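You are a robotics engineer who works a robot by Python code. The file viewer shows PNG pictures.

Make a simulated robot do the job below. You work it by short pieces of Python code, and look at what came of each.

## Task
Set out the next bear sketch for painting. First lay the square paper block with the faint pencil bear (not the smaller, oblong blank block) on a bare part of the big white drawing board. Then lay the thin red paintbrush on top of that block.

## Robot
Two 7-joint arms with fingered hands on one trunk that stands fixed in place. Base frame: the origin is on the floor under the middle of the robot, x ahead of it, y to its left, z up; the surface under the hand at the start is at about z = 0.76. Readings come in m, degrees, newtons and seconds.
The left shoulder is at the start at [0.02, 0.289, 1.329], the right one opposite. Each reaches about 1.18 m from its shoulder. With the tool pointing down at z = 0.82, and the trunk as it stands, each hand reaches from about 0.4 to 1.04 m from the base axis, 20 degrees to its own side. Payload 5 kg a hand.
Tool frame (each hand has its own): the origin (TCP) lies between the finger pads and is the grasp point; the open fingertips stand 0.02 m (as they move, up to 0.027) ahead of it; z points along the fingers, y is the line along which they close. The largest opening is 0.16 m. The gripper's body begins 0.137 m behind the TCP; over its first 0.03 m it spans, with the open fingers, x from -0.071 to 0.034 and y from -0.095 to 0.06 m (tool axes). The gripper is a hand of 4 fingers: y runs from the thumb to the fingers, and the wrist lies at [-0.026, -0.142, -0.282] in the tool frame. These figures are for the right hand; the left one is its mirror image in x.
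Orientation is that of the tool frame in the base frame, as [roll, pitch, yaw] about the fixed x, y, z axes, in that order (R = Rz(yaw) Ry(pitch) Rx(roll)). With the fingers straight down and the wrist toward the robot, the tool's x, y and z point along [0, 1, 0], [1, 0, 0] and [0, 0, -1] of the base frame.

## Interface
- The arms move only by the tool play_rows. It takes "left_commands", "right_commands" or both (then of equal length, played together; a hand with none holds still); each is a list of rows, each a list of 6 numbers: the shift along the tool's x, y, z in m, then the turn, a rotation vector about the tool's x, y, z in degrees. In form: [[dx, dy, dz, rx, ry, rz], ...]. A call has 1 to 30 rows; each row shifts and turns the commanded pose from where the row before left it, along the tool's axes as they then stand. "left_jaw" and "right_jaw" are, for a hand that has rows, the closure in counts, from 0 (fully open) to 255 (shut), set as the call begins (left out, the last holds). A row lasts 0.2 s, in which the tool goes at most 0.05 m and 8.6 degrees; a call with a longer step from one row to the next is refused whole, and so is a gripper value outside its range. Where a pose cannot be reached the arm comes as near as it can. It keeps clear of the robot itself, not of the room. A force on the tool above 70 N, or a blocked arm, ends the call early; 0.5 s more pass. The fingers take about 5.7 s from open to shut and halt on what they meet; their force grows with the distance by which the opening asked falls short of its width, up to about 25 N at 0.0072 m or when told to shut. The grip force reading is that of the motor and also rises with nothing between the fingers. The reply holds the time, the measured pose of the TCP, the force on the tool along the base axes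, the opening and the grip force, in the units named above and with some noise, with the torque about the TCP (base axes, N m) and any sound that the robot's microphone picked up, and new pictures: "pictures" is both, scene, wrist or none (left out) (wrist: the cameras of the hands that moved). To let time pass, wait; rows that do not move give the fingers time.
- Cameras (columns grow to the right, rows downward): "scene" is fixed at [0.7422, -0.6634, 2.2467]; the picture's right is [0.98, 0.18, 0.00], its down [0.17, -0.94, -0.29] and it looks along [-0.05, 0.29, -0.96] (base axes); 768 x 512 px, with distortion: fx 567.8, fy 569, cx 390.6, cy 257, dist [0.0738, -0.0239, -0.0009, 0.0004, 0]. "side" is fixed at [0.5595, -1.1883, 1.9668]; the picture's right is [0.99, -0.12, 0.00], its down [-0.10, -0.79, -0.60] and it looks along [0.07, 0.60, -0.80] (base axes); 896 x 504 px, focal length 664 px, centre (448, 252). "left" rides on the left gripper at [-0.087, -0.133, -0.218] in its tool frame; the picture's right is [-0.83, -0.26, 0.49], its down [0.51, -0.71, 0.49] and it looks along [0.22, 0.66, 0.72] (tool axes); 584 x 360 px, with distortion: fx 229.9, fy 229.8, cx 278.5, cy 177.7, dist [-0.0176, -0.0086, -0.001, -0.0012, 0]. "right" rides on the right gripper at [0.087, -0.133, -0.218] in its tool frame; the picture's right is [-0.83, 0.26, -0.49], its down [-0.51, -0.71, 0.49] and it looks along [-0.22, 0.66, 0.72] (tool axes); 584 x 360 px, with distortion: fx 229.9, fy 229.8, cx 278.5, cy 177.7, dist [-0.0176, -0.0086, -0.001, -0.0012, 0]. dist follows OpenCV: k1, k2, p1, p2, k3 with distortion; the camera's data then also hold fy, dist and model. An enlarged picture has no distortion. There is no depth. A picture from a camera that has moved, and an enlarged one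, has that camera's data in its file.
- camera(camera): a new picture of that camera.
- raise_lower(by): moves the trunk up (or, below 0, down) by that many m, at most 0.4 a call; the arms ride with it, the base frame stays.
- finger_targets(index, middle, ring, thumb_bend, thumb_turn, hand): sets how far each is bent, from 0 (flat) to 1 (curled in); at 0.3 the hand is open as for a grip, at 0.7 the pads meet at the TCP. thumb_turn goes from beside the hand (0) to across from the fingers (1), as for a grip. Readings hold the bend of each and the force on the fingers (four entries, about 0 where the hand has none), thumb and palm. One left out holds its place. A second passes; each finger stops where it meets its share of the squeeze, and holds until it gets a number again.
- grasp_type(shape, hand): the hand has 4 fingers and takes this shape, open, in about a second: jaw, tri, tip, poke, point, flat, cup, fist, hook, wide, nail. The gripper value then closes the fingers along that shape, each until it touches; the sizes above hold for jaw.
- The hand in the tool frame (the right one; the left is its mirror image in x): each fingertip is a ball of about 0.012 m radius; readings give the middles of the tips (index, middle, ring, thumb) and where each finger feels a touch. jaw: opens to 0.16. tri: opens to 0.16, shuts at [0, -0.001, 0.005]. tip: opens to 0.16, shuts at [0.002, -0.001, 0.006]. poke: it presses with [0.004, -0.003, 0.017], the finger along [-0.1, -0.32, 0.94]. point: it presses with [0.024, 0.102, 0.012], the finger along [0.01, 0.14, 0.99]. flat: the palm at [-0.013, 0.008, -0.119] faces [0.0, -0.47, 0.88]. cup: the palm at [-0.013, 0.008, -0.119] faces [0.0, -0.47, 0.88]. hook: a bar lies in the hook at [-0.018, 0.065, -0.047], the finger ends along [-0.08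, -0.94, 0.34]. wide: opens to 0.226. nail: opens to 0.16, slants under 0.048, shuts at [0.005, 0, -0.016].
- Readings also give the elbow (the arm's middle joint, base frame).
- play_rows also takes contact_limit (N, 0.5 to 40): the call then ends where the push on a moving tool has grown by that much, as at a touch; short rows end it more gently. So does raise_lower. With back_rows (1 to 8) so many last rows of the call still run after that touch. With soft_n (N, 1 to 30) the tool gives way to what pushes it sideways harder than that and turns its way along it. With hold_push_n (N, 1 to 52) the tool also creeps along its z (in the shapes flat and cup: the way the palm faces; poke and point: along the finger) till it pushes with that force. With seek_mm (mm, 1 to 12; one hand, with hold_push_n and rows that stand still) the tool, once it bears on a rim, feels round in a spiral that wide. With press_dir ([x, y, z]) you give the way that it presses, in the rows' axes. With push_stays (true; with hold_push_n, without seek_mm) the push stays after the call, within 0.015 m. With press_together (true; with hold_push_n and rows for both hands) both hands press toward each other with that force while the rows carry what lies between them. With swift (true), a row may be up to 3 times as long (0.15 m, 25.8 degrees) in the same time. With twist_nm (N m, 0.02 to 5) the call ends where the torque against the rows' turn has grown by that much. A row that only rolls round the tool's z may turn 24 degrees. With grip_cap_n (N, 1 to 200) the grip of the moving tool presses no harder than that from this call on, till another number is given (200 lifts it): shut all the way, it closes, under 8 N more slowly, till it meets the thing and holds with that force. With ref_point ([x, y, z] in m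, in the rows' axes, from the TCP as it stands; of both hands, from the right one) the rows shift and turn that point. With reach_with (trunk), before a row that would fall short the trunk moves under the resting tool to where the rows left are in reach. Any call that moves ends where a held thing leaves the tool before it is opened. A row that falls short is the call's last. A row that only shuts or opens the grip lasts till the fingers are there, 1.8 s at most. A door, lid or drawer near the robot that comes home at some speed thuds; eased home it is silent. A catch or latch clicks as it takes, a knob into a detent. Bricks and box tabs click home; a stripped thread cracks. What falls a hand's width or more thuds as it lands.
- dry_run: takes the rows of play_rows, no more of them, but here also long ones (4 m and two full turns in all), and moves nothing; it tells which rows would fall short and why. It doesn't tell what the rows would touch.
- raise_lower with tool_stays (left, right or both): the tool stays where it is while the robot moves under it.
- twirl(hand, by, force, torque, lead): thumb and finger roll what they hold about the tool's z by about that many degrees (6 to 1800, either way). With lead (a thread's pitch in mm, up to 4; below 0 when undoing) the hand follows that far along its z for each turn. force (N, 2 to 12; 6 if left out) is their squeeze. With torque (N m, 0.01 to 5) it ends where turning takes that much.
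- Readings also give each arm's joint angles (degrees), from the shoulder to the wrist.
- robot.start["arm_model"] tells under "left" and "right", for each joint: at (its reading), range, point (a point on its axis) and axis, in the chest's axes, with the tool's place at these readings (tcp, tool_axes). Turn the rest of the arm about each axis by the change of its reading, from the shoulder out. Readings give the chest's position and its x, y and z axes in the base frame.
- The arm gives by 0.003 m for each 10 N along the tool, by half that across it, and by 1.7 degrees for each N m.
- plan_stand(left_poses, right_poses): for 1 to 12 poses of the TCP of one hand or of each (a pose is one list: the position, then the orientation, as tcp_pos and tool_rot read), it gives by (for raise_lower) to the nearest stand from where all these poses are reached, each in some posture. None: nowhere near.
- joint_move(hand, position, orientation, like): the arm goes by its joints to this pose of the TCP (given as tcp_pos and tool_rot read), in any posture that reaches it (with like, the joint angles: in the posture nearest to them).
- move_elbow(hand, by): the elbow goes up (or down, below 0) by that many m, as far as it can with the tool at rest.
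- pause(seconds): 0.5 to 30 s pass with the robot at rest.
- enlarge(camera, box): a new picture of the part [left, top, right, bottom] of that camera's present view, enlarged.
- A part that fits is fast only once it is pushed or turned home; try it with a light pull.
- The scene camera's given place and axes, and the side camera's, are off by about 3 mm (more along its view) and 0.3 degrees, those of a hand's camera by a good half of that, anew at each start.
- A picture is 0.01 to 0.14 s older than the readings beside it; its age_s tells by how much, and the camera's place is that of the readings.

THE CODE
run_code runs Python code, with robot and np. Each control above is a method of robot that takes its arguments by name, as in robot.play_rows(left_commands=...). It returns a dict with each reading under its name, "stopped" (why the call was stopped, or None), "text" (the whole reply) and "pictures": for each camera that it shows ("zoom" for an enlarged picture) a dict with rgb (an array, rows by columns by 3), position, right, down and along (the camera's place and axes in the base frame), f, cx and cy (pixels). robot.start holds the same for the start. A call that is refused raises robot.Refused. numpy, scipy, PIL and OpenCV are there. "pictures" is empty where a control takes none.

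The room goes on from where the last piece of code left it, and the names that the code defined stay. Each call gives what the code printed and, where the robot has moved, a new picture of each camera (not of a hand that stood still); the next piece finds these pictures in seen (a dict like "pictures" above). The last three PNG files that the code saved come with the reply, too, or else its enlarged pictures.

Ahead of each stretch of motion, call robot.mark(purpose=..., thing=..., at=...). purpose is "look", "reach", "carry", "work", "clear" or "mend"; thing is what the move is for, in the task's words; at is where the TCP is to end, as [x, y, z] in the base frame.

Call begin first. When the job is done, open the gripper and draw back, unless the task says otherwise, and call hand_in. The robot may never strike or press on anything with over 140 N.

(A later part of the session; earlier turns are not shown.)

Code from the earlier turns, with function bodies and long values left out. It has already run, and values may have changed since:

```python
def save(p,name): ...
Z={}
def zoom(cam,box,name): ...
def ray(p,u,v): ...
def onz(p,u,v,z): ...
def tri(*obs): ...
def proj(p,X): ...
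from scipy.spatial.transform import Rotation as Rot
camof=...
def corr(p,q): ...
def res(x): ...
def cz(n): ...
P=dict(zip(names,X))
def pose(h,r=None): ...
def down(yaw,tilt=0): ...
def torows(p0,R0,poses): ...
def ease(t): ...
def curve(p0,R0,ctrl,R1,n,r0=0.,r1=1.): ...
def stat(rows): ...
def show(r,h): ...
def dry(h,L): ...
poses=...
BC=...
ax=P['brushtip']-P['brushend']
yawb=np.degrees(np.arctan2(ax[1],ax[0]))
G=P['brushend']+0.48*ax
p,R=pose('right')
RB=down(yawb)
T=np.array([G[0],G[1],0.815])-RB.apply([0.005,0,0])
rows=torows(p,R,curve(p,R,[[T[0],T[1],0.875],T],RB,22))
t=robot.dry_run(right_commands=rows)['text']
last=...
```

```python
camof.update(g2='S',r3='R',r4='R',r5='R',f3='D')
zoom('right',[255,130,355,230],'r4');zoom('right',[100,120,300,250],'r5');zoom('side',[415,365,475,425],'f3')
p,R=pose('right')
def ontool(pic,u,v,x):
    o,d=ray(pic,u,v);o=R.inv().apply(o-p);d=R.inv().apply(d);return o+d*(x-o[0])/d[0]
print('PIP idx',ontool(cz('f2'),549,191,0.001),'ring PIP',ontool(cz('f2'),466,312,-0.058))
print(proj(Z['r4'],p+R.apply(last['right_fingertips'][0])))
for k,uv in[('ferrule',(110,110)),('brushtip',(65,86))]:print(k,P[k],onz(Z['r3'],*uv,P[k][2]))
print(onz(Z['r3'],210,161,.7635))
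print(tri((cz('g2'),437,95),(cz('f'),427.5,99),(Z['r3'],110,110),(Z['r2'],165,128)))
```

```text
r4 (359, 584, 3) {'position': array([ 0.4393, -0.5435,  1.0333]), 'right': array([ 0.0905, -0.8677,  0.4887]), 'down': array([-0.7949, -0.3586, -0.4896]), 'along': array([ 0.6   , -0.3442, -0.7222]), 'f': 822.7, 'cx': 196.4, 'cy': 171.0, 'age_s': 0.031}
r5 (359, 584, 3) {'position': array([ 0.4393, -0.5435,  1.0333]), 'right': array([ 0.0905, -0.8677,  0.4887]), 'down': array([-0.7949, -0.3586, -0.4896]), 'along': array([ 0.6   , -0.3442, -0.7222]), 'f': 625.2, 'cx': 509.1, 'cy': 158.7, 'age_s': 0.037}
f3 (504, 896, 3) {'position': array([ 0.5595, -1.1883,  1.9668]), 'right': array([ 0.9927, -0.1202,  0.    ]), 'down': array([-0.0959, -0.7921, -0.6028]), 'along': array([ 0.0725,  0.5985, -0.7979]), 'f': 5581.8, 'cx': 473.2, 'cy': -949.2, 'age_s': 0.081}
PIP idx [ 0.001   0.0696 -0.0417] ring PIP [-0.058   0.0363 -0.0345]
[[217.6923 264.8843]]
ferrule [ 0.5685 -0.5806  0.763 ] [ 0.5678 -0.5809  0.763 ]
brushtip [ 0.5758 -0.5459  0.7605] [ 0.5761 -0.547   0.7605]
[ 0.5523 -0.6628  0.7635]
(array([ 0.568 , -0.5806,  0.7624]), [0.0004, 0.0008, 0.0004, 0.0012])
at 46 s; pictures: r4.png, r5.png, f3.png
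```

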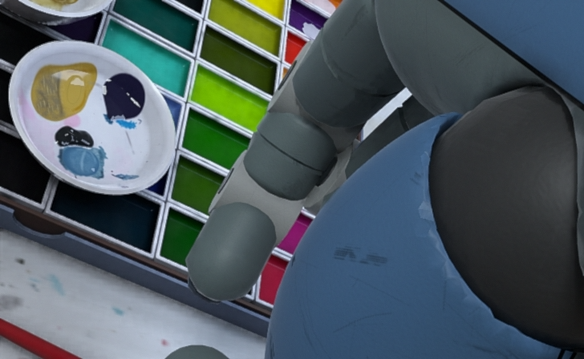

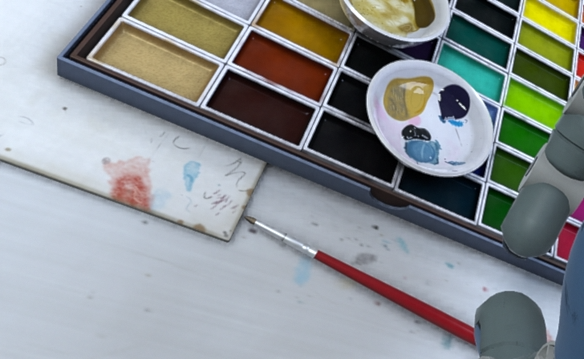

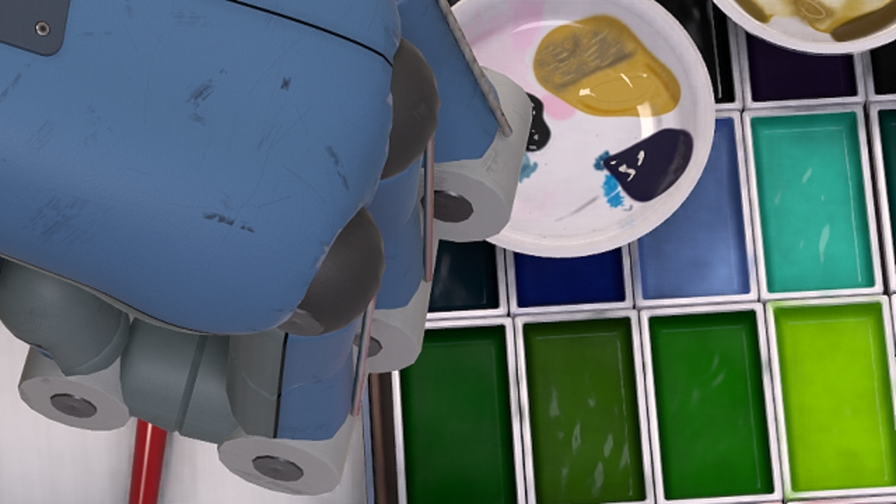

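```python
zoom('right',[250,170,320,225],'r4');zoom('right',[240,215,320,300],'r6');zoom('scene',[310,410,360,465],'g3');camof.update(g3='S')
```

```text
r4 (359, 584, 3) {'position': array([ 0.4393, -0.5435,  1.0334]), 'right': array([ 0.0905, -0.8677,  0.4887]), 'down': array([-0.7949, -0.3586, -0.4895]), 'along': array([ 0.6   , -0.3442, -0.7222]), 'f': 1498.6, 'cx': 249.5, 'cy': 49.8, 'age_s': 0.034}
r6 (359, 584, 3) {'position': array([ 0.4393, -0.5435,  1.0334]), 'right': array([ 0.0905, -0.8677,  0.4887]), 'down': array([-0.7949, -0.3586, -0.4895]), 'along': array([ 0.6   , -0.3442, -0.7222]), 'f': 961.0, 'cx': 285.2, 'cy': -156.4, 'age_s': 0.047}
g3 (512, 768, 3) {'position': array([ 0.7422, -0.6634,  2.2467]), 'right': array([0.9837, 0.1798, 0.    ]), 'down': array([ 0.1721, -0.9413, -0.2905]), 'along': array([-0.0522,  0.2857, -0.9569]), 'f': 5388.8, 'cx': 908.3, 'cy': -1441.2, 'age_s': 0.061}
at 48 s; pictures: r4.png, r6.png, g3.png
```

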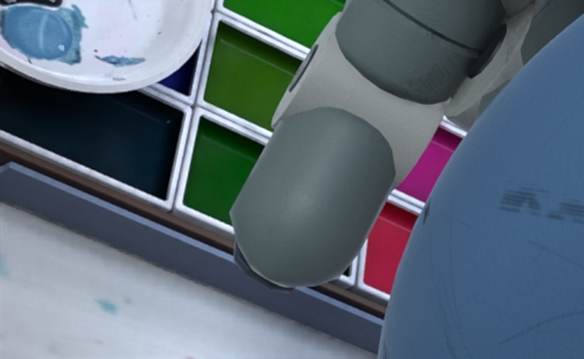

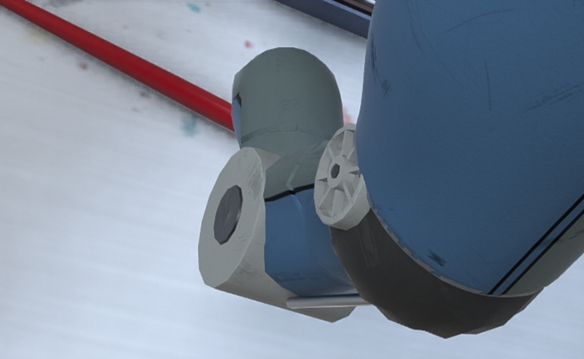

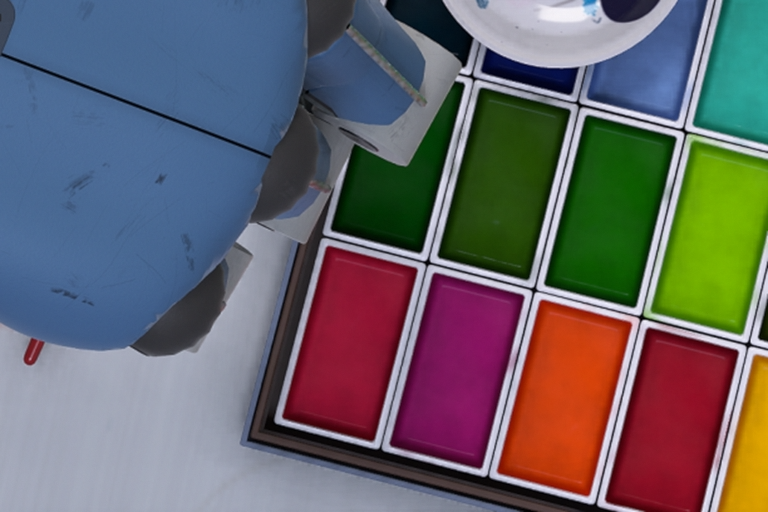

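```python
pip,e=tri((cz('g3'),358,139),(cz('f3'),450,206));print('PIP',R.inv().apply(pip-p),e)
for x in(0.019,0.021,0.023):print('DIP',ontool(Z['r4'],304,67,x))
for x in(0.014,0.017,0.02):print('thumb IP',ontool(Z['r6'],227,214,x))
print('nail',ontool(Z['r4'],275,287,0.007),ontool(Z['r4'],295,290,0.004))
print('mid PIP',ontool(cz('f3'),365,345,-0.029))
b1=onz(Z['r4'],0,201,.7595);b2=onz(Z['r4'],375,352,.7595);print('bottom',b1,b2)
for z in(.771,.773,.775,.777):print(z,onz(Z['r4'],15,163,z),onz(Z['r4'],380,325,z),onz(cz('f'),508,240,z),onz(cz('g3'),292,245,z),onz(cz('g3'),240,443,z))
print('brush',onz(Z['r6'],232,115,.7633),onz(Z['r6'],120,60,.7632),onz(Z['r6'],30,8,.763))
print('pan corner',tri((cz('g3'),474,82),(Z['r4'],197,107)),tri((cz('g3'),323,236),(Z['r4'],356,290)))
```

```text
PIP [-0.0082  0.0687 -0.0598] [0.0003, 0.0003]
DIP [ 0.019   0.0394 -0.0321]
DIP [ 0.021   0.0342 -0.0377]
DIP [ 0.023   0.029  -0.0434]
thumb IP [ 0.014  -0.0599 -0.0325]
thumb IP [ 0.017  -0.0629 -0.0403]
thumb IP [ 0.02   -0.066  -0.0482]
nail [ 0.007   0.0054 -0.0188] [ 0.004   0.0058 -0.0203]
mid PIP [-0.029   0.0523 -0.0333]
bottom [ 0.6014 -0.6193  0.7595] [ 0.5964 -0.7153  0.7595]
0.771 [ 0.6044 -0.6175  0.771 ] [ 0.5968 -0.7091  0.771 ] [ 0.5986 -0.6593  0.771 ] [ 0.5963 -0.7048  0.771 ] [ 0.5934 -0.755   0.771 ]
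0.773 [ 0.6031 -0.6169  0.773 ] [ 0.5956 -0.7078  0.773 ] [ 0.5985 -0.6602  0.773 ] [ 0.5965 -0.7047  0.773 ] [ 0.5936 -0.7549  0.773 ]
0.775 [ 0.6019 -0.6163  0.775 ] [ 0.5944 -0.7066  0.775 ] [ 0.5984 -0.6611  0.775 ] [ 0.5967 -0.7047  0.775 ] [ 0.5938 -0.7547  0.775 ]
0.777 [ 0.6006 -0.6158  0.777 ] [ 0.5932 -0.7053  0.777 ] [ 0.5984 -0.662   0.777 ] [ 0.5969 -0.7046  0.777 ] [ 0.594  -0.7546  0.777 ]
brush [ 0.5521 -0.6645  0.7633] [ 0.5588 -0.6248  0.7632] [ 0.5664 -0.5941  0.763 ]
pan corner (array([ 0.6347, -0.6563,  0.772 ]), [0.0002, 0.0002]) (array([ 0.6035, -0.7015,  0.7714]), [0.0005, 0.0005])
at 48 s; pictures: none, as the robot has not moved
```

```python
for nm,a,b in[('idx',(406,166),(506,222)),('mid',(303,243),(420,358)),('ring',(196,352),(335,482))]:
    x,e=tri((cz('g3'),*a),(cz('f3'),*b));print(nm,x,R.inv().apply(x-p),e)
print(dry('right',[(0.550,-0.667,0.755,yawb,-1.5),(0.550,-0.667,0.84,yawb),(0.805,-0.07,0.83,135),(0.805,-0.07,0.765,135)]))
print(dry('right',[(0.550,-0.667,0.755,yawb,-1.5),(0.550,-0.667,0.84,yawb),(0.80,-0.08,0.83,47),(0.80,-0.08,0.765,47)]))
```

```text
idx [ 0.6297 -0.6788  0.8733] [-0.0097  0.0813 -0.057 ] [0.0003, 0.0003]
mid [ 0.6081 -0.7014  0.8609] [-0.036   0.0645 -0.0445] [0.0003, 0.0003]
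ring [ 0.588  -0.7303  0.8693] [-0.0683  0.0504 -0.0527] [0.0005, 0.0005]
every row is in reach
every row is in reach
at 51 s; pictures: scene, side
```

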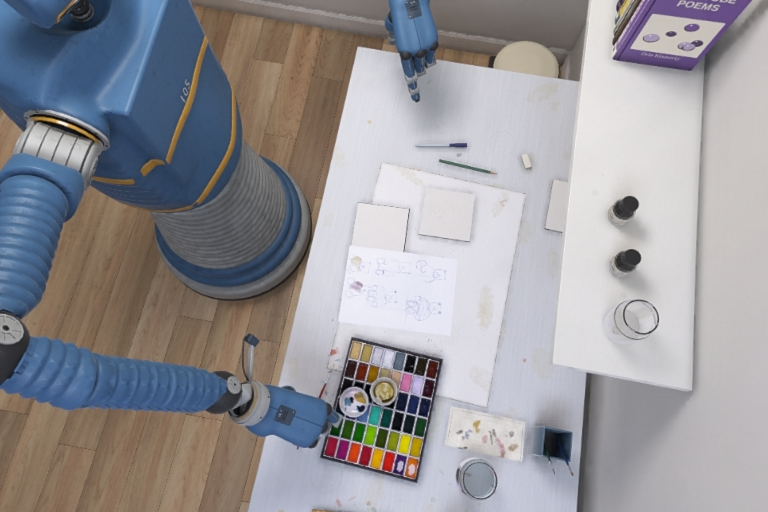

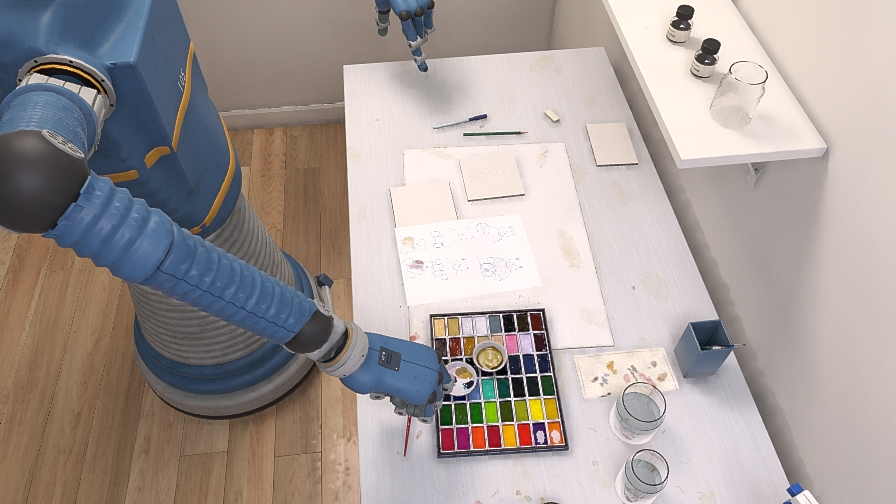

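```python
G=np.array([0.5531,-0.657,0]);RB=down(yawb,-1.0)
T=G-RB.apply([0.005,-0.001,0]);T[2]=0
robot.mark(purpose='reach',thing='thin red paintbrush',at=[float(T[0]),float(T[1]),0.757])
p,R=pose('right')
zs=[0.811,0.806,0.801,0.796,0.791,0.786,0.781,0.776,0.771,0.767,0.764,0.762,0.760,0.7585,0.757,0.7555,0.754,0.7525]
poses=[]
for i,z in enumerate(zs):
    t=min(1,(i+1)/5);q=p*(1-t)+T*t;q[2]=z
    poses.append((q,R*Rot.from_rotvec((R.inv()*RB).as_rotvec()*t)))
last=robot.play_rows(right_commands=torows(p,R,poses),contact_limit=3);show(last,'right')
zoom('right',[220,170,340,280],'r4');zoom('side',[360,340,480,470],'f2')
```

```text
stopped stopped in row 14 (right hand): the force on the tool changed by as much as was asked; the commanded pose now lies on the row's line, as far along as the tool got t 54.2
  right_tcp_pos [0.5544, -0.661, 0.7642]
  right_tool_rot [179.0, -0.5, 78.2]
  right_force [-0.9, 0.3, 1.3]
  right_wrist_torque [0.0, -0.11, 0.02]
  right_gripper_width 0.0199
  right_grasp_force 0.2
  right_shape nail
  right_bend [0.72, 0.93, 0.95, 0.52, 1.0]
  right_finger forces [2.9, 0.1, 0.0, 0.0, 0.0, 0.1]
  right_fingertips [[0.0067, 0.0218, -0.0147], [-0.0161, -0.0051, -0.074], [-0.0452, -0.0111, -0.0868], [0.0033, -0.0238, -0.0171]]
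  right_touch [[-0.0003, 0.0504, -0.0233], None, None, None]
  right_joint angles [146.0, 59.2, -18.1, 108.7, 3.7, 15.5, -54.8]
  right_elbow [0.1709, -0.6781, 1.3938]
  right joints allow a turn about the tool's z of [360.0, -180.0]
  tips base [[ 0.5768 -0.659   0.7793]
 [ 0.5447 -0.6761  0.838 ]
 [ 0.5327 -0.7034  0.8504]
 [ 0.5315 -0.653   0.7809]]
r4 (359, 584, 3) {'position': array([ 0.4382, -0.5504,  0.9804]), 'right': array([ 0.0736, -0.8722,  0.4835]), 'down': array([-0.7876, -0.3483, -0.5083]), 'along': array([ 0.6117, -0.3433, -0.7126]), 'f': 745.6, 'cx': 286.6, 'cy': 24.8, 'age_s': 0.027}
f2 (504, 896, 3) {'position': array([ 0.5595, -1.1883,  1.9668]), 'right': array([ 0.9927, -0.1202,  0.    ]), 'down': array([-0.0959, -0.7921, -0.6028]), 'along': array([ 0.0725,  0.5985, -0.7979]), 'f': 2576.2, 'cx': 556.6, 'cy': -341.2, 'age_s': 0.07}
at 55 s; pictures: scene, right, side, r4.png, f2.png
```

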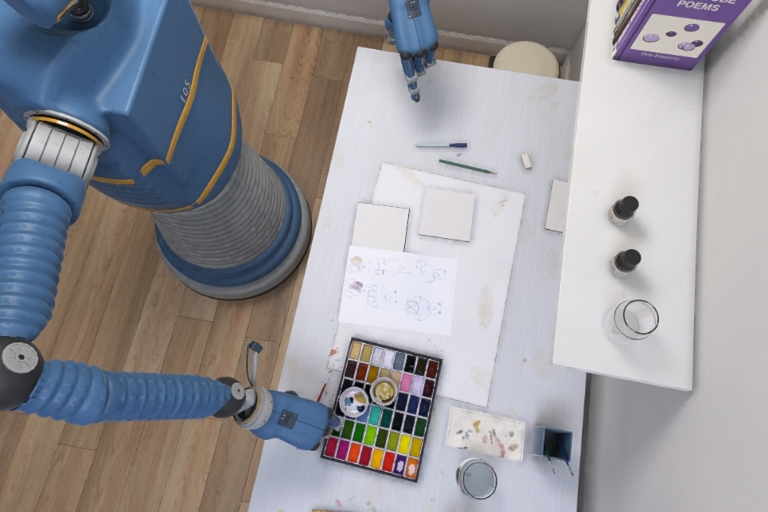

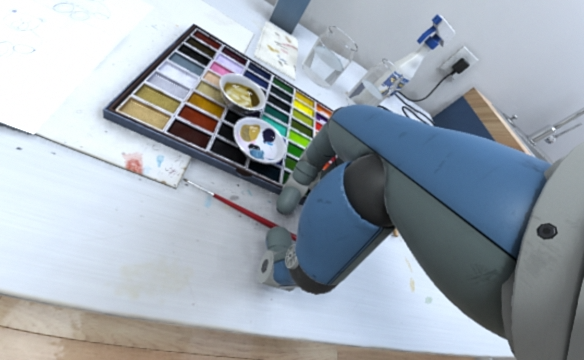

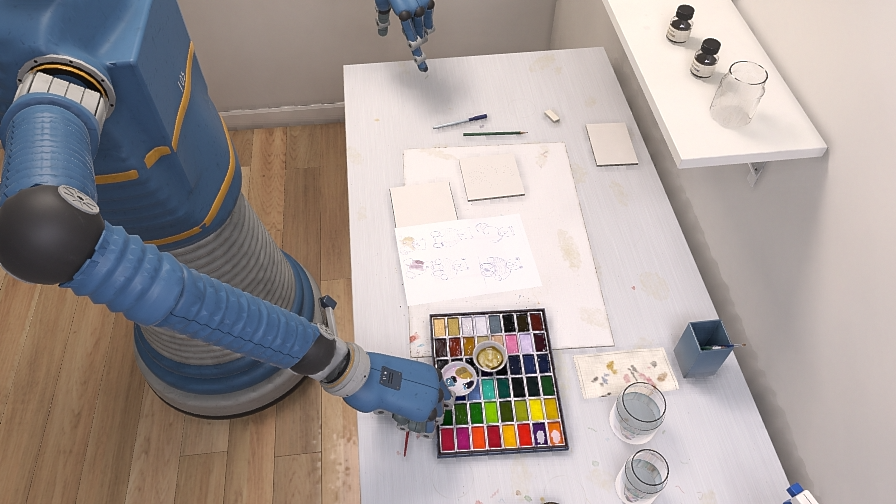

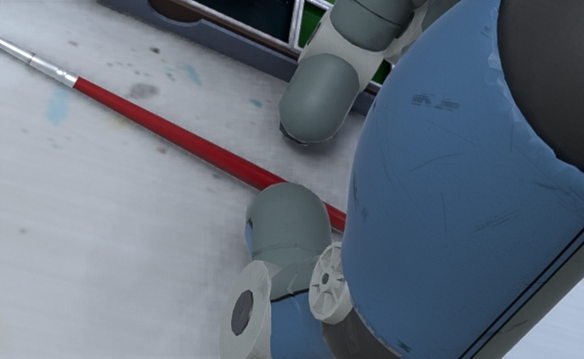

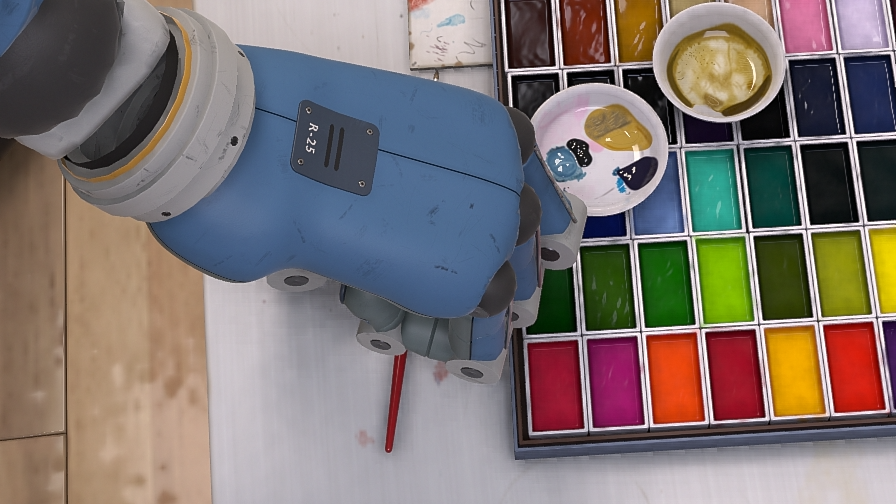

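```python
p,R=pose('right');tc=p+R.apply(last['right_touch'][0]);print('touch',tc)
print('ferrule',onz(Z['r4'],75,82,.7625),'brush',onz(Z['r4'],265,180,.7633),onz(Z['r4'],340,221,.7633))
L=robot.camera(camera='left')['pictures']['left'];print(proj(L,tc))
print(proj(seen['right'],tc))
zoom('right',[255,150,345,230],'r6');zoom('scene',[285,375,385,465],'g3');zoom('left',[310,0,400,50],'l4')
print(proj(Z['r6'],tc),proj(cz('g3'),tc))
```

```text
touch [ 0.6032 -0.6717  0.7884]
ferrule [ 0.5682 -0.5804  0.7625] brush [ 0.5544 -0.6523  0.7633] [ 0.5478 -0.6834  0.7633]
[[352.0839 -21.2298]]
[[299.2365 185.6632]]
r6 (359, 584, 3) {'position': array([ 0.4381, -0.5505,  0.9804]), 'right': array([ 0.0745, -0.8721,  0.4836]), 'down': array([-0.7878, -0.3488, -0.5075]), 'along': array([ 0.6113, -0.3432, -0.7131]), 'f': 1029.0, 'cx': 194.9, 'cy': 124.2, 'age_s': 0.05}
g3 (512, 768, 3) {'position': array([ 0.7422, -0.6634,  2.2467]), 'right': array([0.9837, 0.1798, 0.    ]), 'down': array([ 0.1721, -0.9413, -0.2905]), 'along': array([-0.0522,  0.2857, -0.9569]), 'f': 3277.6, 'cx': 703.3, 'cy': -676.5, 'age_s': 0.071}
l4 (359, 584, 3) {'position': array([0.4778, 0.3342, 1.1375]), 'right': array([-0.8544, -0.1937, -0.4822]), 'down': array([ 0.0815,  0.8665, -0.4925]), 'along': array([ 0.5132, -0.46  , -0.7246]), 'f': 1445.6, 'cx': -200.2, 'cy': 1155.0, 'age_s': 0.034}
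[[287.5171 159.7329]] [[356.6315 273.073 ]]
at 58 s; pictures: r6.png, g3.png, l4.png
```

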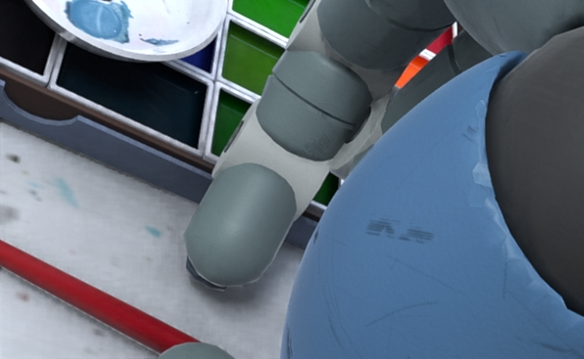

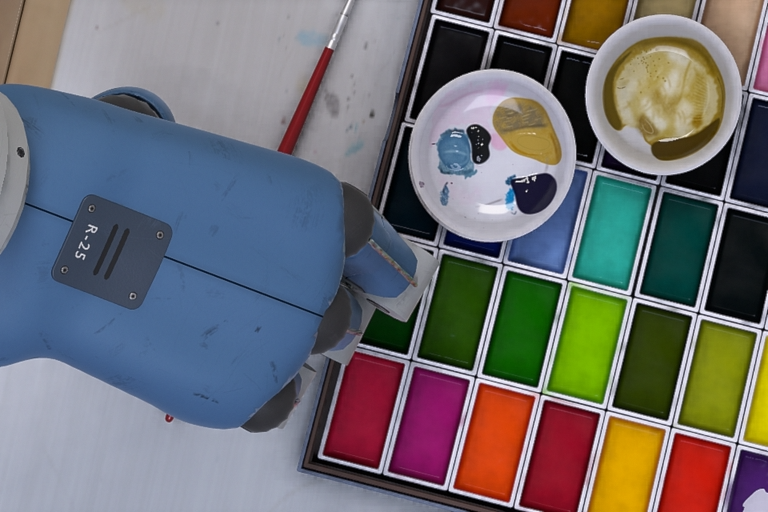

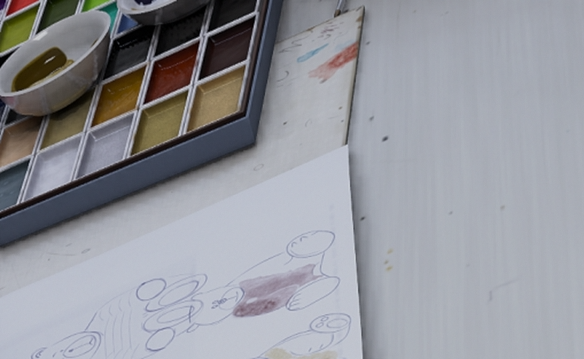

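```python
print('pan corner',tri((Z['l4'],241,111),(Z['r5'],88,58)),tri((Z['l4'],241,111),(cz('e'),299,411)))
print('grey top',tri((Z['l4'],250,118),(Z['r5'],57,57)),'bottom',tri((Z['l4'],255,147),(Z['r5'],58,75)))
print('pan cross',tri((Z['r6'],216,82),(cz('g3'),439,249)))
zoom('right',[150,100,300,215],'r7');zoom('side',[415,425,475,465],'f3');zoom('side',[530,420,590,460],'f4')
```

```text
pan corner (array([ 0.6137, -0.4652,  0.7776]), [0.0008, 0.0008]) (array([ 0.614 , -0.4643,  0.7776]), [0.0012, 0.0012])
grey top (array([ 0.609 , -0.4557,  0.7772]), [0.0008, 0.0008]) bottom (array([ 0.6098, -0.4554,  0.7638]), [0.0006, 0.0006])
pan cross (array([ 0.6346, -0.6559,  0.7726]), [0.0002, 0.0002])
r7 (359, 584, 3) {'position': array([ 0.4381, -0.5505,  0.9804]), 'right': array([ 0.0745, -0.8721,  0.4836]), 'down': array([-0.7879, -0.3487, -0.5075]), 'along': array([ 0.6113, -0.3432, -0.7131]), 'f': 713.2, 'cx': 459.0, 'cy': 242.6, 'age_s': 0.023}
f3 (504, 896, 3) {'position': array([ 0.5595, -1.1883,  1.9668]), 'right': array([ 0.9927, -0.1202,  0.    ]), 'down': array([-0.0959, -0.7921, -0.6028]), 'along': array([ 0.0725,  0.5985, -0.7979]), 'f': 8372.8, 'cx': 485.8, 'cy': -2179.8, 'age_s': 0.04}
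f4 (504, 896, 3) {'position': array([ 0.5595, -1.1883,  1.9668]), 'right': array([ 0.9927, -0.1202,  0.    ]), 'down': array([-0.0959, -0.7921, -0.6028]), 'along': array([ 0.0725,  0.5985, -0.7979]), 'f': 8372.8, 'cx': -963.2, 'cy': -2116.8, 'age_s': 0.08}
at 60 s; pictures: r7.png, f3.png, f4.png
```

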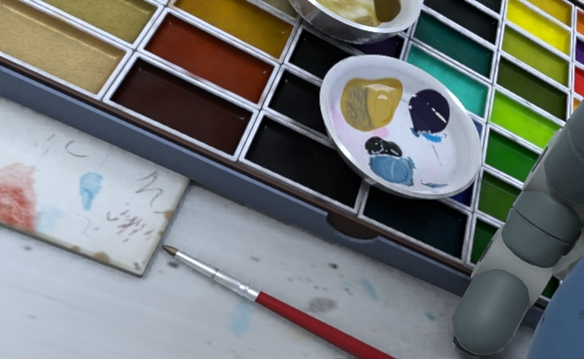

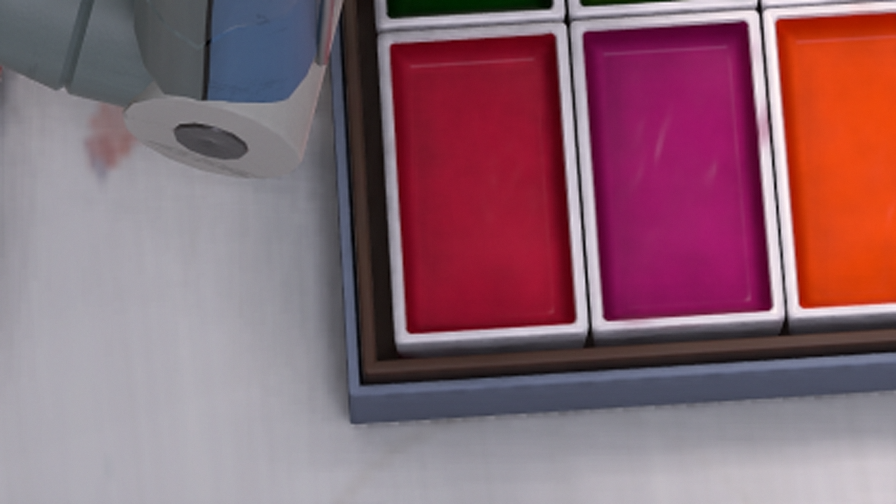

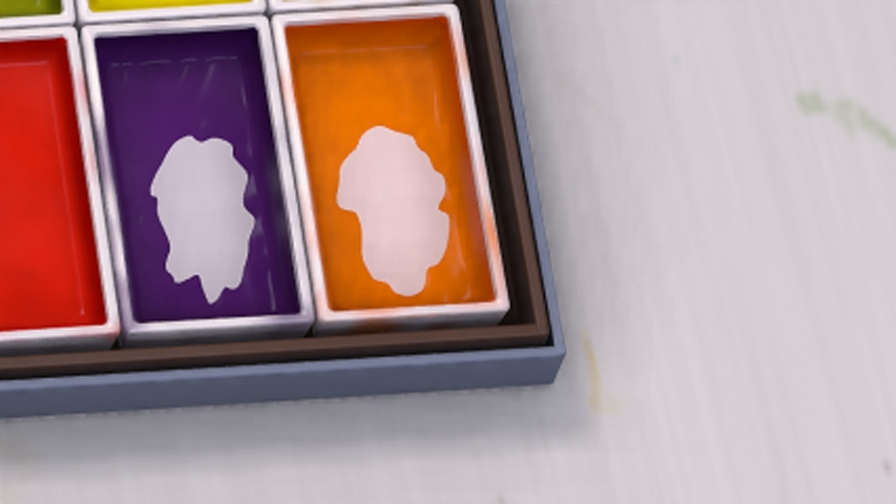

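```python
G=np.array([0.5513,-0.667,0]);RB=down(yawb,-1.0)
T=G-RB.apply([0.005,-0.001+0.0035,0]);T[2]=0;print(T)
robot.mark(purpose='reach',thing='thin red paintbrush',at=[float(T[0]),float(T[1]),0.757])
p,R=pose('right')
poses=[]
for t,z in [(0.35,0.7648),(0.7,0.7645),(0.95,0.7638),(1,0.762),(1,0.760),(1,0.7585),(1,0.757),(1,0.7555),(1,0.754),(1,0.7525)]:
    q=p*(1-t)+T*t;q[2]=z;poses.append((q,RB))
last=robot.play_rows(right_commands=torows(p,R,poses),right_jaw=231,contact_limit=3);show(last,'right')
zoom('right',[220,170,340,280],'r4');zoom('side',[360,340,480,470],'f2')
```

```text
[ 0.5478 -0.6714  0.    ]
stopped stopped in row 7 (right hand): the force on the tool changed by as much as was asked; the commanded pose now lies on the row's line, as far along as the tool got t 62.2
  right_tcp_pos [0.548, -0.6721, 0.7608]
  right_tool_rot [178.7, -0.1, 78.3]
  right_force [-1.5, -0.5, 1.4]
  right_wrist_torque [-0.02, -0.08, -0.03]
  right_gripper_width 0.0148
  right_grasp_force 0.0
  right_shape nail
  right_bend [0.73, 0.93, 0.95, 0.54, 1.0]
  right_finger forces [2.8, 0.0, 0.0, 0.0, 0.0, 0.0]
  right_fingertips [[0.0059, 0.0196, -0.0147], [-0.0161, -0.0051, -0.074], [-0.0452, -0.0111, -0.0868], [0.0026, -0.0212, -0.0172]]
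  right_touch [[-0.0006, 0.0512, -0.0264], None, None, None]
  right_joint angles [147.3, 60.4, -19.7, 108.3, 2.3, 15.4, -55.2]
  right_elbow [0.1584, -0.6841, 1.3897]
  right joints allow a turn about the tool's z of [360.0, -180.0]
  tips base [[ 0.5681 -0.6703  0.776 ]
 [ 0.5381 -0.6866  0.8346]
 [ 0.526  -0.7139  0.8472]
 [ 0.5274 -0.6652  0.7775]]
r4 (359, 584, 3) {'position': array([ 0.43  , -0.5609,  0.9744]), 'right': array([ 0.0733, -0.868 ,  0.4911]), 'down': array([-0.7868, -0.353 , -0.5064]), 'along': array([ 0.613 , -0.3493, -0.7087]), 'f': 745.6, 'cx': 286.6, 'cy': 24.8, 'age_s': 0.053}
f2 (504, 896, 3) {'position': array([ 0.5595, -1.1883,  1.9668]), 'right': array([ 0.9927, -0.1202,  0.    ]), 'down': array([-0.0959, -0.7921, -0.6028]), 'along': array([ 0.0725,  0.5985, -0.7979]), 'f': 2576.2, 'cx': 556.6, 'cy': -341.2, 'age_s': 0.09}
at 63 s; pictures: scene, right, side, r4.png, f2.png
```

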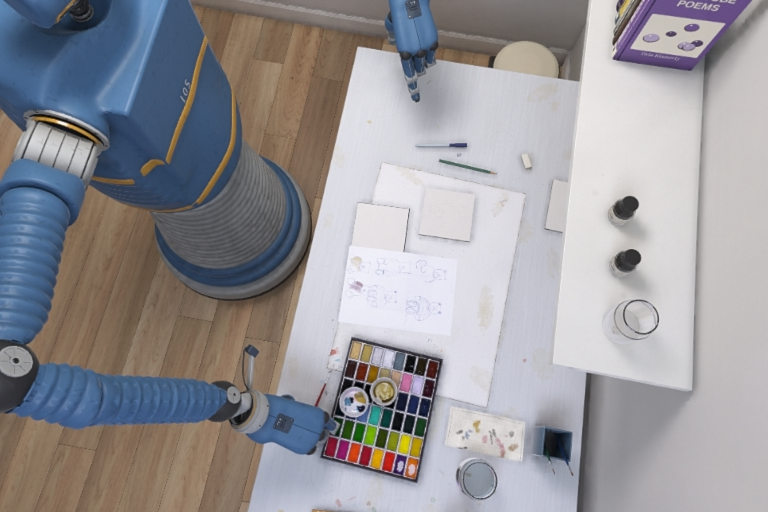

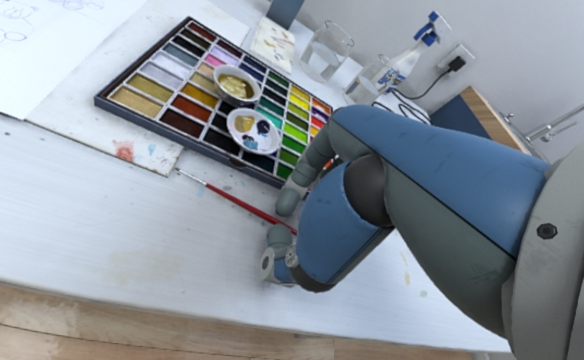

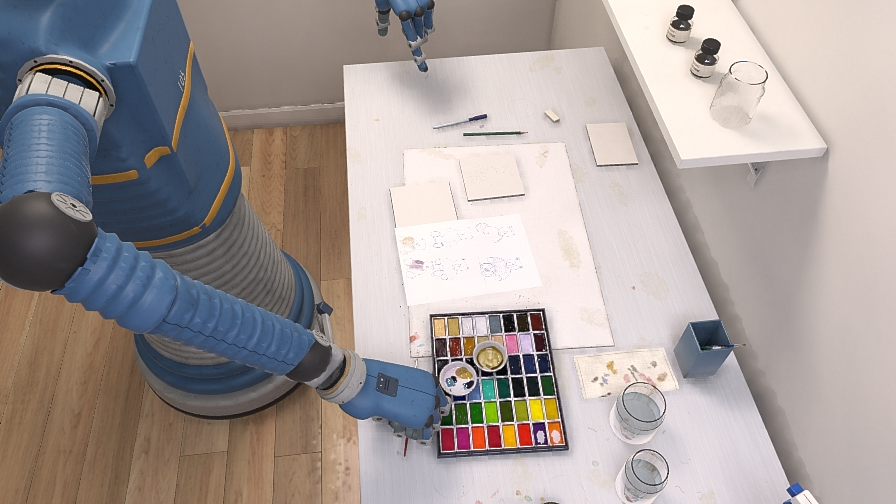

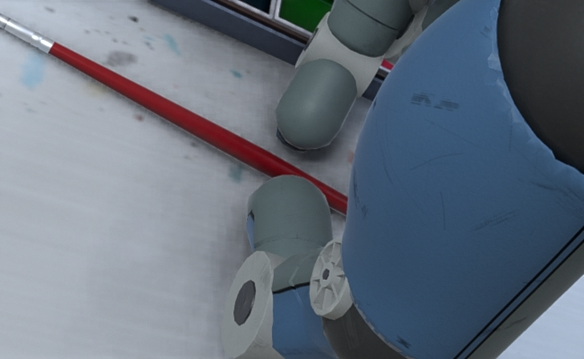

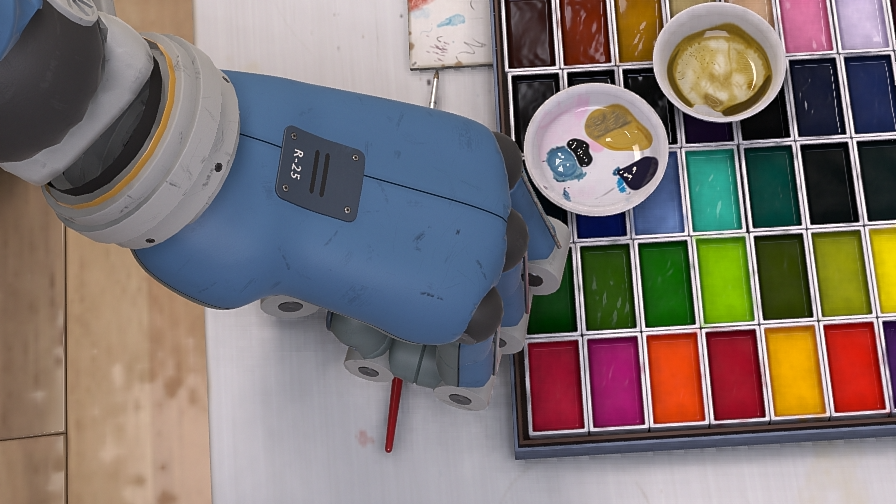

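```python
p,R=pose('right');print(p+R.apply(last['right_touch'][0]))
ey=R.apply([0,1,0]);ey[2]=0
robot.mark(purpose='reach',thing='thin red paintbrush',at=[float(v) for v in (p-0.006*ey)[:2]]+[0.757])
poses=[]
for s_,z in [(0.003,0.7603),(0.0048,0.7590),(0.0058,0.7577),(0.0063,0.7565),(0.0065,0.7552),(0.0065,0.754),(0.0065,0.7528)]:
    q=p-s_*ey;q[2]=z;poses.append((q,R))
last=robot.play_rows(right_commands=torows(p,R,poses),contact_limit=3);show(last,'right')
p,R=pose('right');print([p+R.apply(t) for t in last.get('right_touch',[]) if t])
zoom('right',[220,170,340,280],'r4');zoom('side',[360,340,480,470],'f2')
```

```text
[ 0.5974 -0.683   0.7884]
stopped stopped in row 7 (right hand): the force on the tool changed by as much as was asked; the commanded pose now lies on the row's line, as far along as the tool got t 64.9
  right_tcp_pos [0.5431, -0.6718, 0.7578]
  right_tool_rot [178.8, -0.2, 78.2]
  right_force [0.3, 0.4, 2.5]
  right_wrist_torque [0.03, -0.06, 0.02]
  right_gripper_width 0.0147
  right_grasp_force 0.1
  right_shape nail
  right_bend [0.73, 0.93, 0.95, 0.53, 1.0]
  right_finger forces [2.6, 0.1, 0.1, 0.0, 0.0, 0.0]
  right_fingertips [[0.0059, 0.0196, -0.0147], [-0.0161, -0.0051, -0.074], [-0.0452, -0.0111, -0.0868], [0.0026, -0.0212, -0.0172]]
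  right_touch [[0.0118, 0.0124, -0.002], None, None, None]
  right_joint angles [147.7, 60.9, -20.2, 108.8, 1.7, 15.7, -55.1]
  right_elbow [0.1603, -0.685, 1.3866]
  right joints allow a turn about the tool's z of [360.0, -180.0]
  tips base [[ 0.5632 -0.67    0.7729]
 [ 0.5332 -0.6865  0.8316]
 [ 0.5212 -0.7137  0.8442]
 [ 0.5225 -0.6649  0.7746]]
[array([ 0.5576, -0.6628,  0.7601])]
r4 (359, 584, 3) {'position': array([ 0.4247, -0.5599,  0.9721]), 'right': array([ 0.0737, -0.8686,  0.49  ]), 'down': array([-0.7866, -0.3526, -0.5069]), 'along': array([ 0.6131, -0.3481, -0.7093]), 'f': 745.6, 'cx': 286.6, 'cy': 24.8, 'age_s': 0.046}
f2 (504, 896, 3) {'position': array([ 0.5595, -1.1883,  1.9668]), 'right': array([ 0.9927, -0.1202,  0.    ]), 'down': array([-0.0959, -0.7921, -0.6028]), 'along': array([ 0.0725,  0.5985, -0.7979]), 'f': 2576.2, 'cx': 556.6, 'cy': -341.2, 'age_s': 0.083}
at 65 s; pictures: scene, right, side, r4.png, f2.png
```

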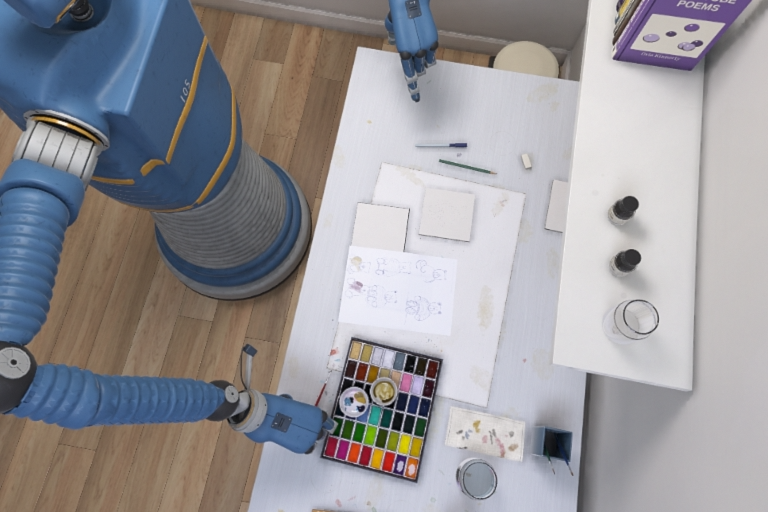

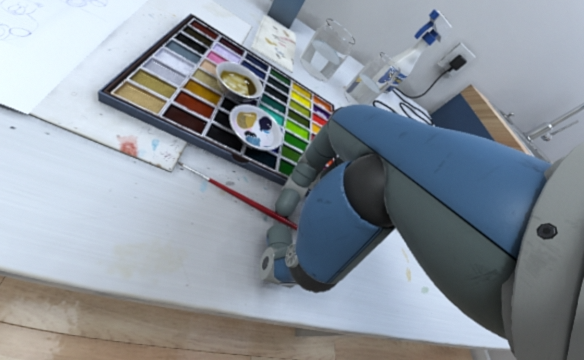

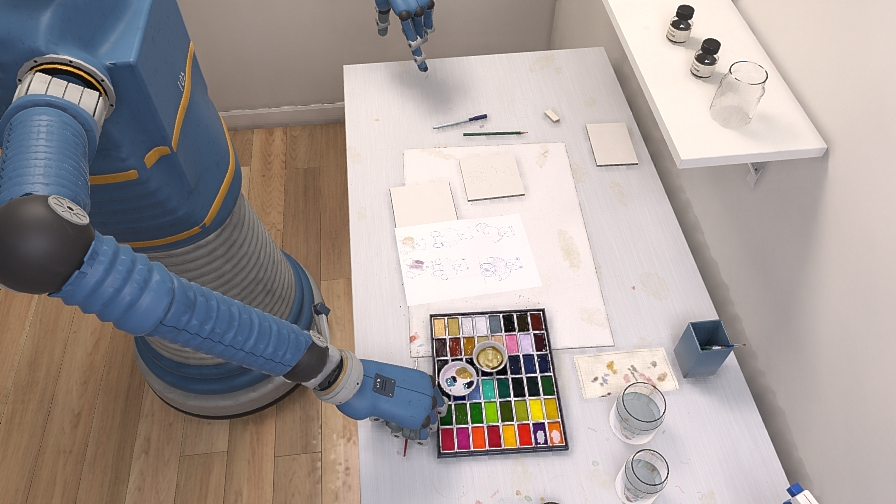

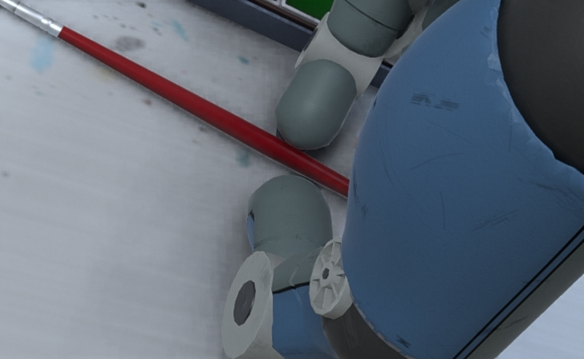

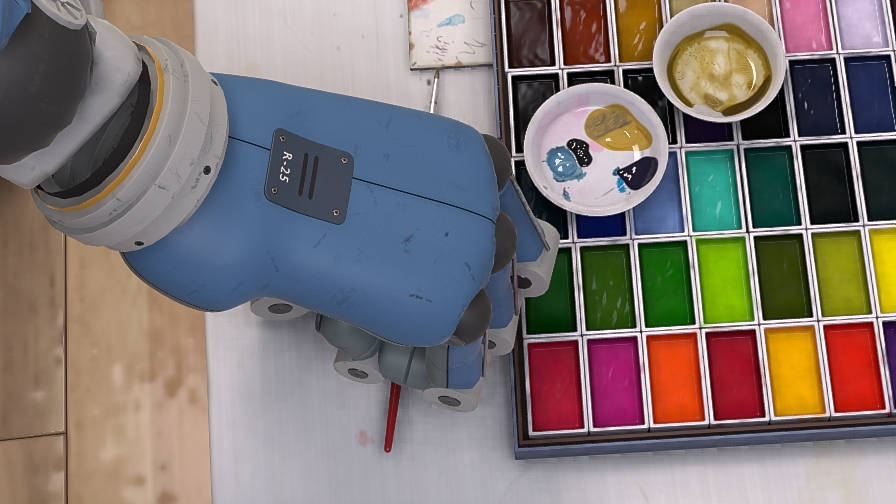

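```python
last=robot.play_rows(right_commands=[[0]*6]*3,right_jaw=255,grip_cap_n=5,hold_push_n=3);show(last,'right')
p,R=pose('right');print([p+R.apply(t) for t in last.get('right_touch',[]) if t])
zoom('right',[220,170,340,280],'r4');zoom('side',[360,340,480,470],'f2')
```

```text
stopped None t 69.1
  right_tcp_pos [0.5415, -0.6712, 0.7573]
  right_tool_rot [179.0, -0.1, 78.2]
  right_force [0.0, -2.0, 0.7]
  right_mean force [0.38, -0.61, 1.72]
  right_wrist_torque [0.06, 0.0, -0.06]
  right_gripper_width 0.0001
  right_grasp_force 4.9
  right_shape nail
  right_bend [0.75, 0.97, 0.99, 0.6, 1.0]
  right_finger forces [4.6, 0.0, 0.0, 0.0, 4.3, 0.0]
  right_fingertips [[0.0066, 0.0108, -0.0147], [-0.0151, -0.0063, -0.0833], [-0.0451, -0.0108, -0.0964], [0.0033, -0.0143, -0.0173]]
  right_touch [[0.0078, 0.0016, -0.0091], None, None, [-0.0009, -0.0023, -0.0063]]
  right_joint angles [147.7, 60.8, -20.3, 108.9, 1.8, 15.8, -55.1]
  right_elbow [0.1586, -0.6843, 1.3882]
  right joints allow a turn about the tool's z of [360.0, -180.0]
  tips base [[ 0.5532 -0.6669  0.7722]
 [ 0.5308 -0.6845  0.8405]
 [ 0.52   -0.713   0.8534]
 [ 0.5279 -0.665   0.7744]]
[array([ 0.5445, -0.6639,  0.7664]), array([ 0.539 , -0.6716,  0.7636])]
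r4 (359, 584, 3) {'position': array([ 0.4256, -0.559 ,  0.9721]), 'right': array([ 0.073 , -0.8682,  0.4909]), 'down': array([-0.7873, -0.3525, -0.5061]), 'along': array([ 0.6123, -0.3494, -0.7091]), 'f': 745.6, 'cx': 286.6, 'cy': 24.8, 'age_s': 0.042}
f2 (504, 896, 3) {'position': array([ 0.5595, -1.1883,  1.9668]), 'right': array([ 0.9927, -0.1202,  0.    ]), 'down': array([-0.0959, -0.7921, -0.6028]), 'along': array([ 0.0725,  0.5985, -0.7979]), 'f': 2576.2, 'cx': 556.6, 'cy': -341.2, 'age_s': 0.08}
at 70 s; pictures: scene, right, side, r4.png, f2.png
```

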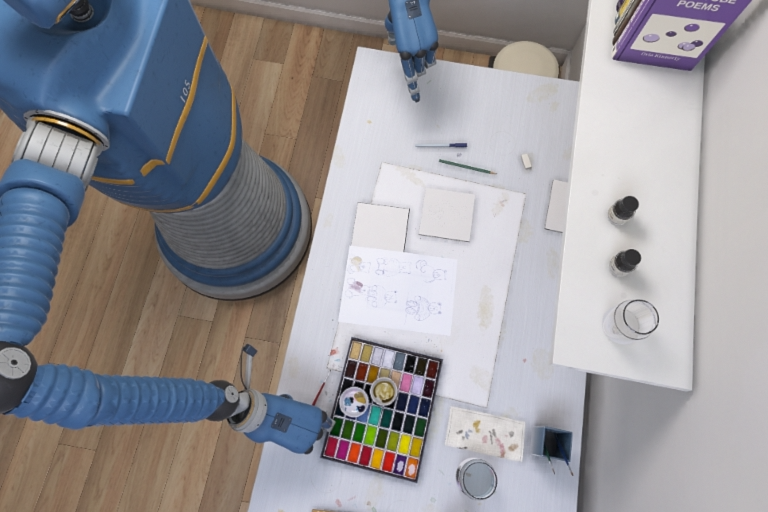

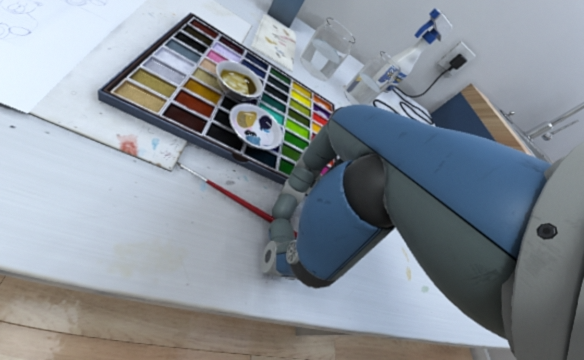

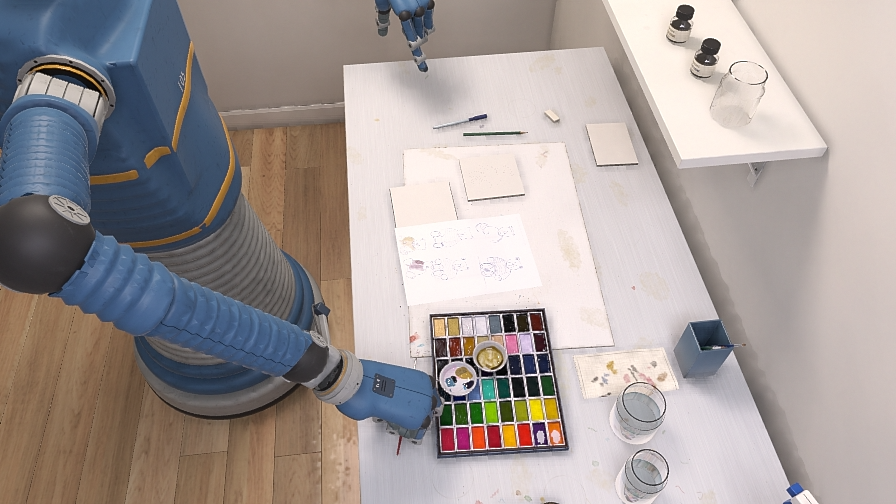

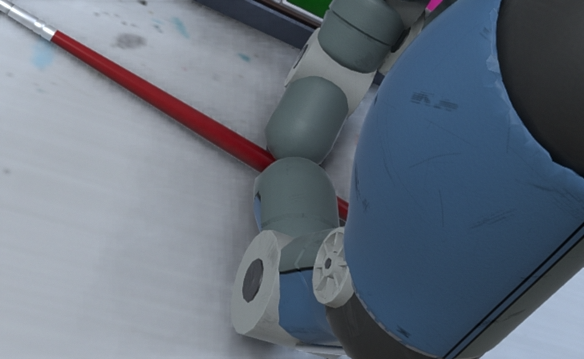

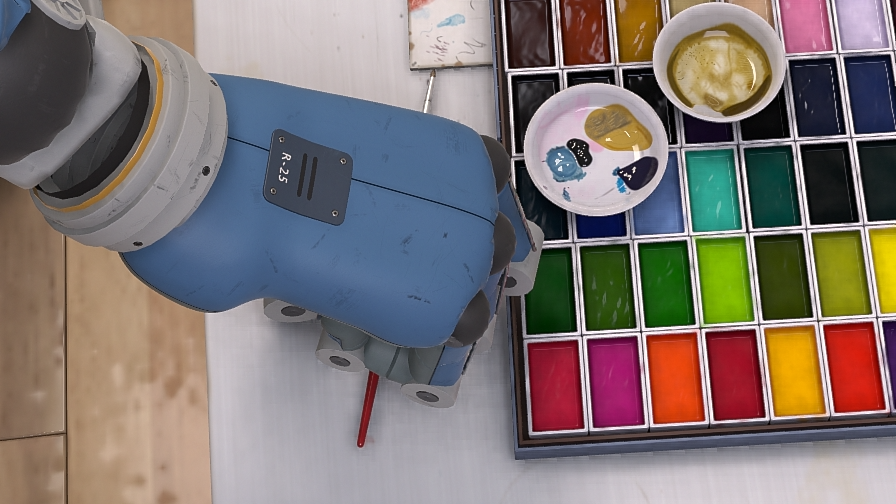

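```python
robot.mark(purpose='carry',thing='thin red paintbrush',at=[0.82,-0.087,0.768])
p,R=pose('right')
poses=[(p+[0,0,z],R) for z in(0.004,0.011,0.019,0.027,0.035,0.040)]
last=robot.play_rows(right_commands=torows(p,R,poses));show(last,'right')
zoom('right',[160,140,340,280],'r4');zoom('side',[360,335,480,465],'f2');zoom('scene',[260,360,370,460],'g2')
```

```text
stopped None t 71.6
  right_tcp_pos [0.5425, -0.6705, 0.7974]
  right_tool_rot [179.3, 0.0, 78.3]
  right_force [0.1, 0.5, 0.0]
  right_wrist_torque [0.02, -0.03, 0.01]
  right_gripper_width 0.0001
  right_grasp_force 5.0
  right_shape nail
  right_bend [0.75, 0.99, 1.0, 0.6, 1.0]
  right_finger forces [2.9, 0.0, 0.0, 0.0, 3.4, 0.1]
  right_fingertips [[0.0068, 0.0097, -0.0149], [-0.0149, -0.005, -0.0889], [-0.045, -0.0082, -0.1013], [0.0025, -0.0135, -0.0184]]
  right_touch [[0.0036, 0.0006, -0.0079], None, None, [0.0035, -0.0027, -0.0081]]
  right_joint angles [152.7, 56.1, -24.4, 110.8, 3.4, 13.3, -53.4]
  right_elbow [0.1578, -0.6689, 1.4247]
  right joints allow a turn about the tool's z of [360.0, -180.0]
  tips base [[ 0.5532 -0.6658  0.8124]
 [ 0.5335 -0.6839  0.8862]
 [ 0.5241 -0.7127  0.8986]
 [ 0.5296 -0.6653  0.8156]]
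r4 (359, 584, 3) {'position': array([ 0.4268, -0.5599,  1.0122]), 'right': array([ 0.0772, -0.8679,  0.4906]), 'down': array([-0.7912, -0.3528, -0.4995]), 'along': array([ 0.6066, -0.3496, -0.714 ]), 'f': 584.6, 'cx': 365.1, 'cy': 96.2, 'age_s': 0.052}
f2 (504, 896, 3) {'position': array([ 0.5595, -1.1883,  1.9668]), 'right': array([ 0.9927, -0.1202,  0.    ]), 'down': array([-0.0959, -0.7921, -0.6028]), 'along': array([ 0.0725,  0.5985, -0.7979]), 'f': 2576.2, 'cx': 556.6, 'cy': -321.8, 'age_s': 0.093}
g2 (512, 768, 3) {'position': array([ 0.7422, -0.6634,  2.2467]), 'right': array([0.9837, 0.1798, 0.    ]), 'down': array([ 0.1721, -0.9413, -0.2905]), 'along': array([-0.0522,  0.2857, -0.9569]), 'f': 2945.7, 'cx': 773.9, 'cy': -530.7, 'age_s': 0.087}
at 72 s; pictures: scene, right, side, r4.png, f2.png, g2.png
```

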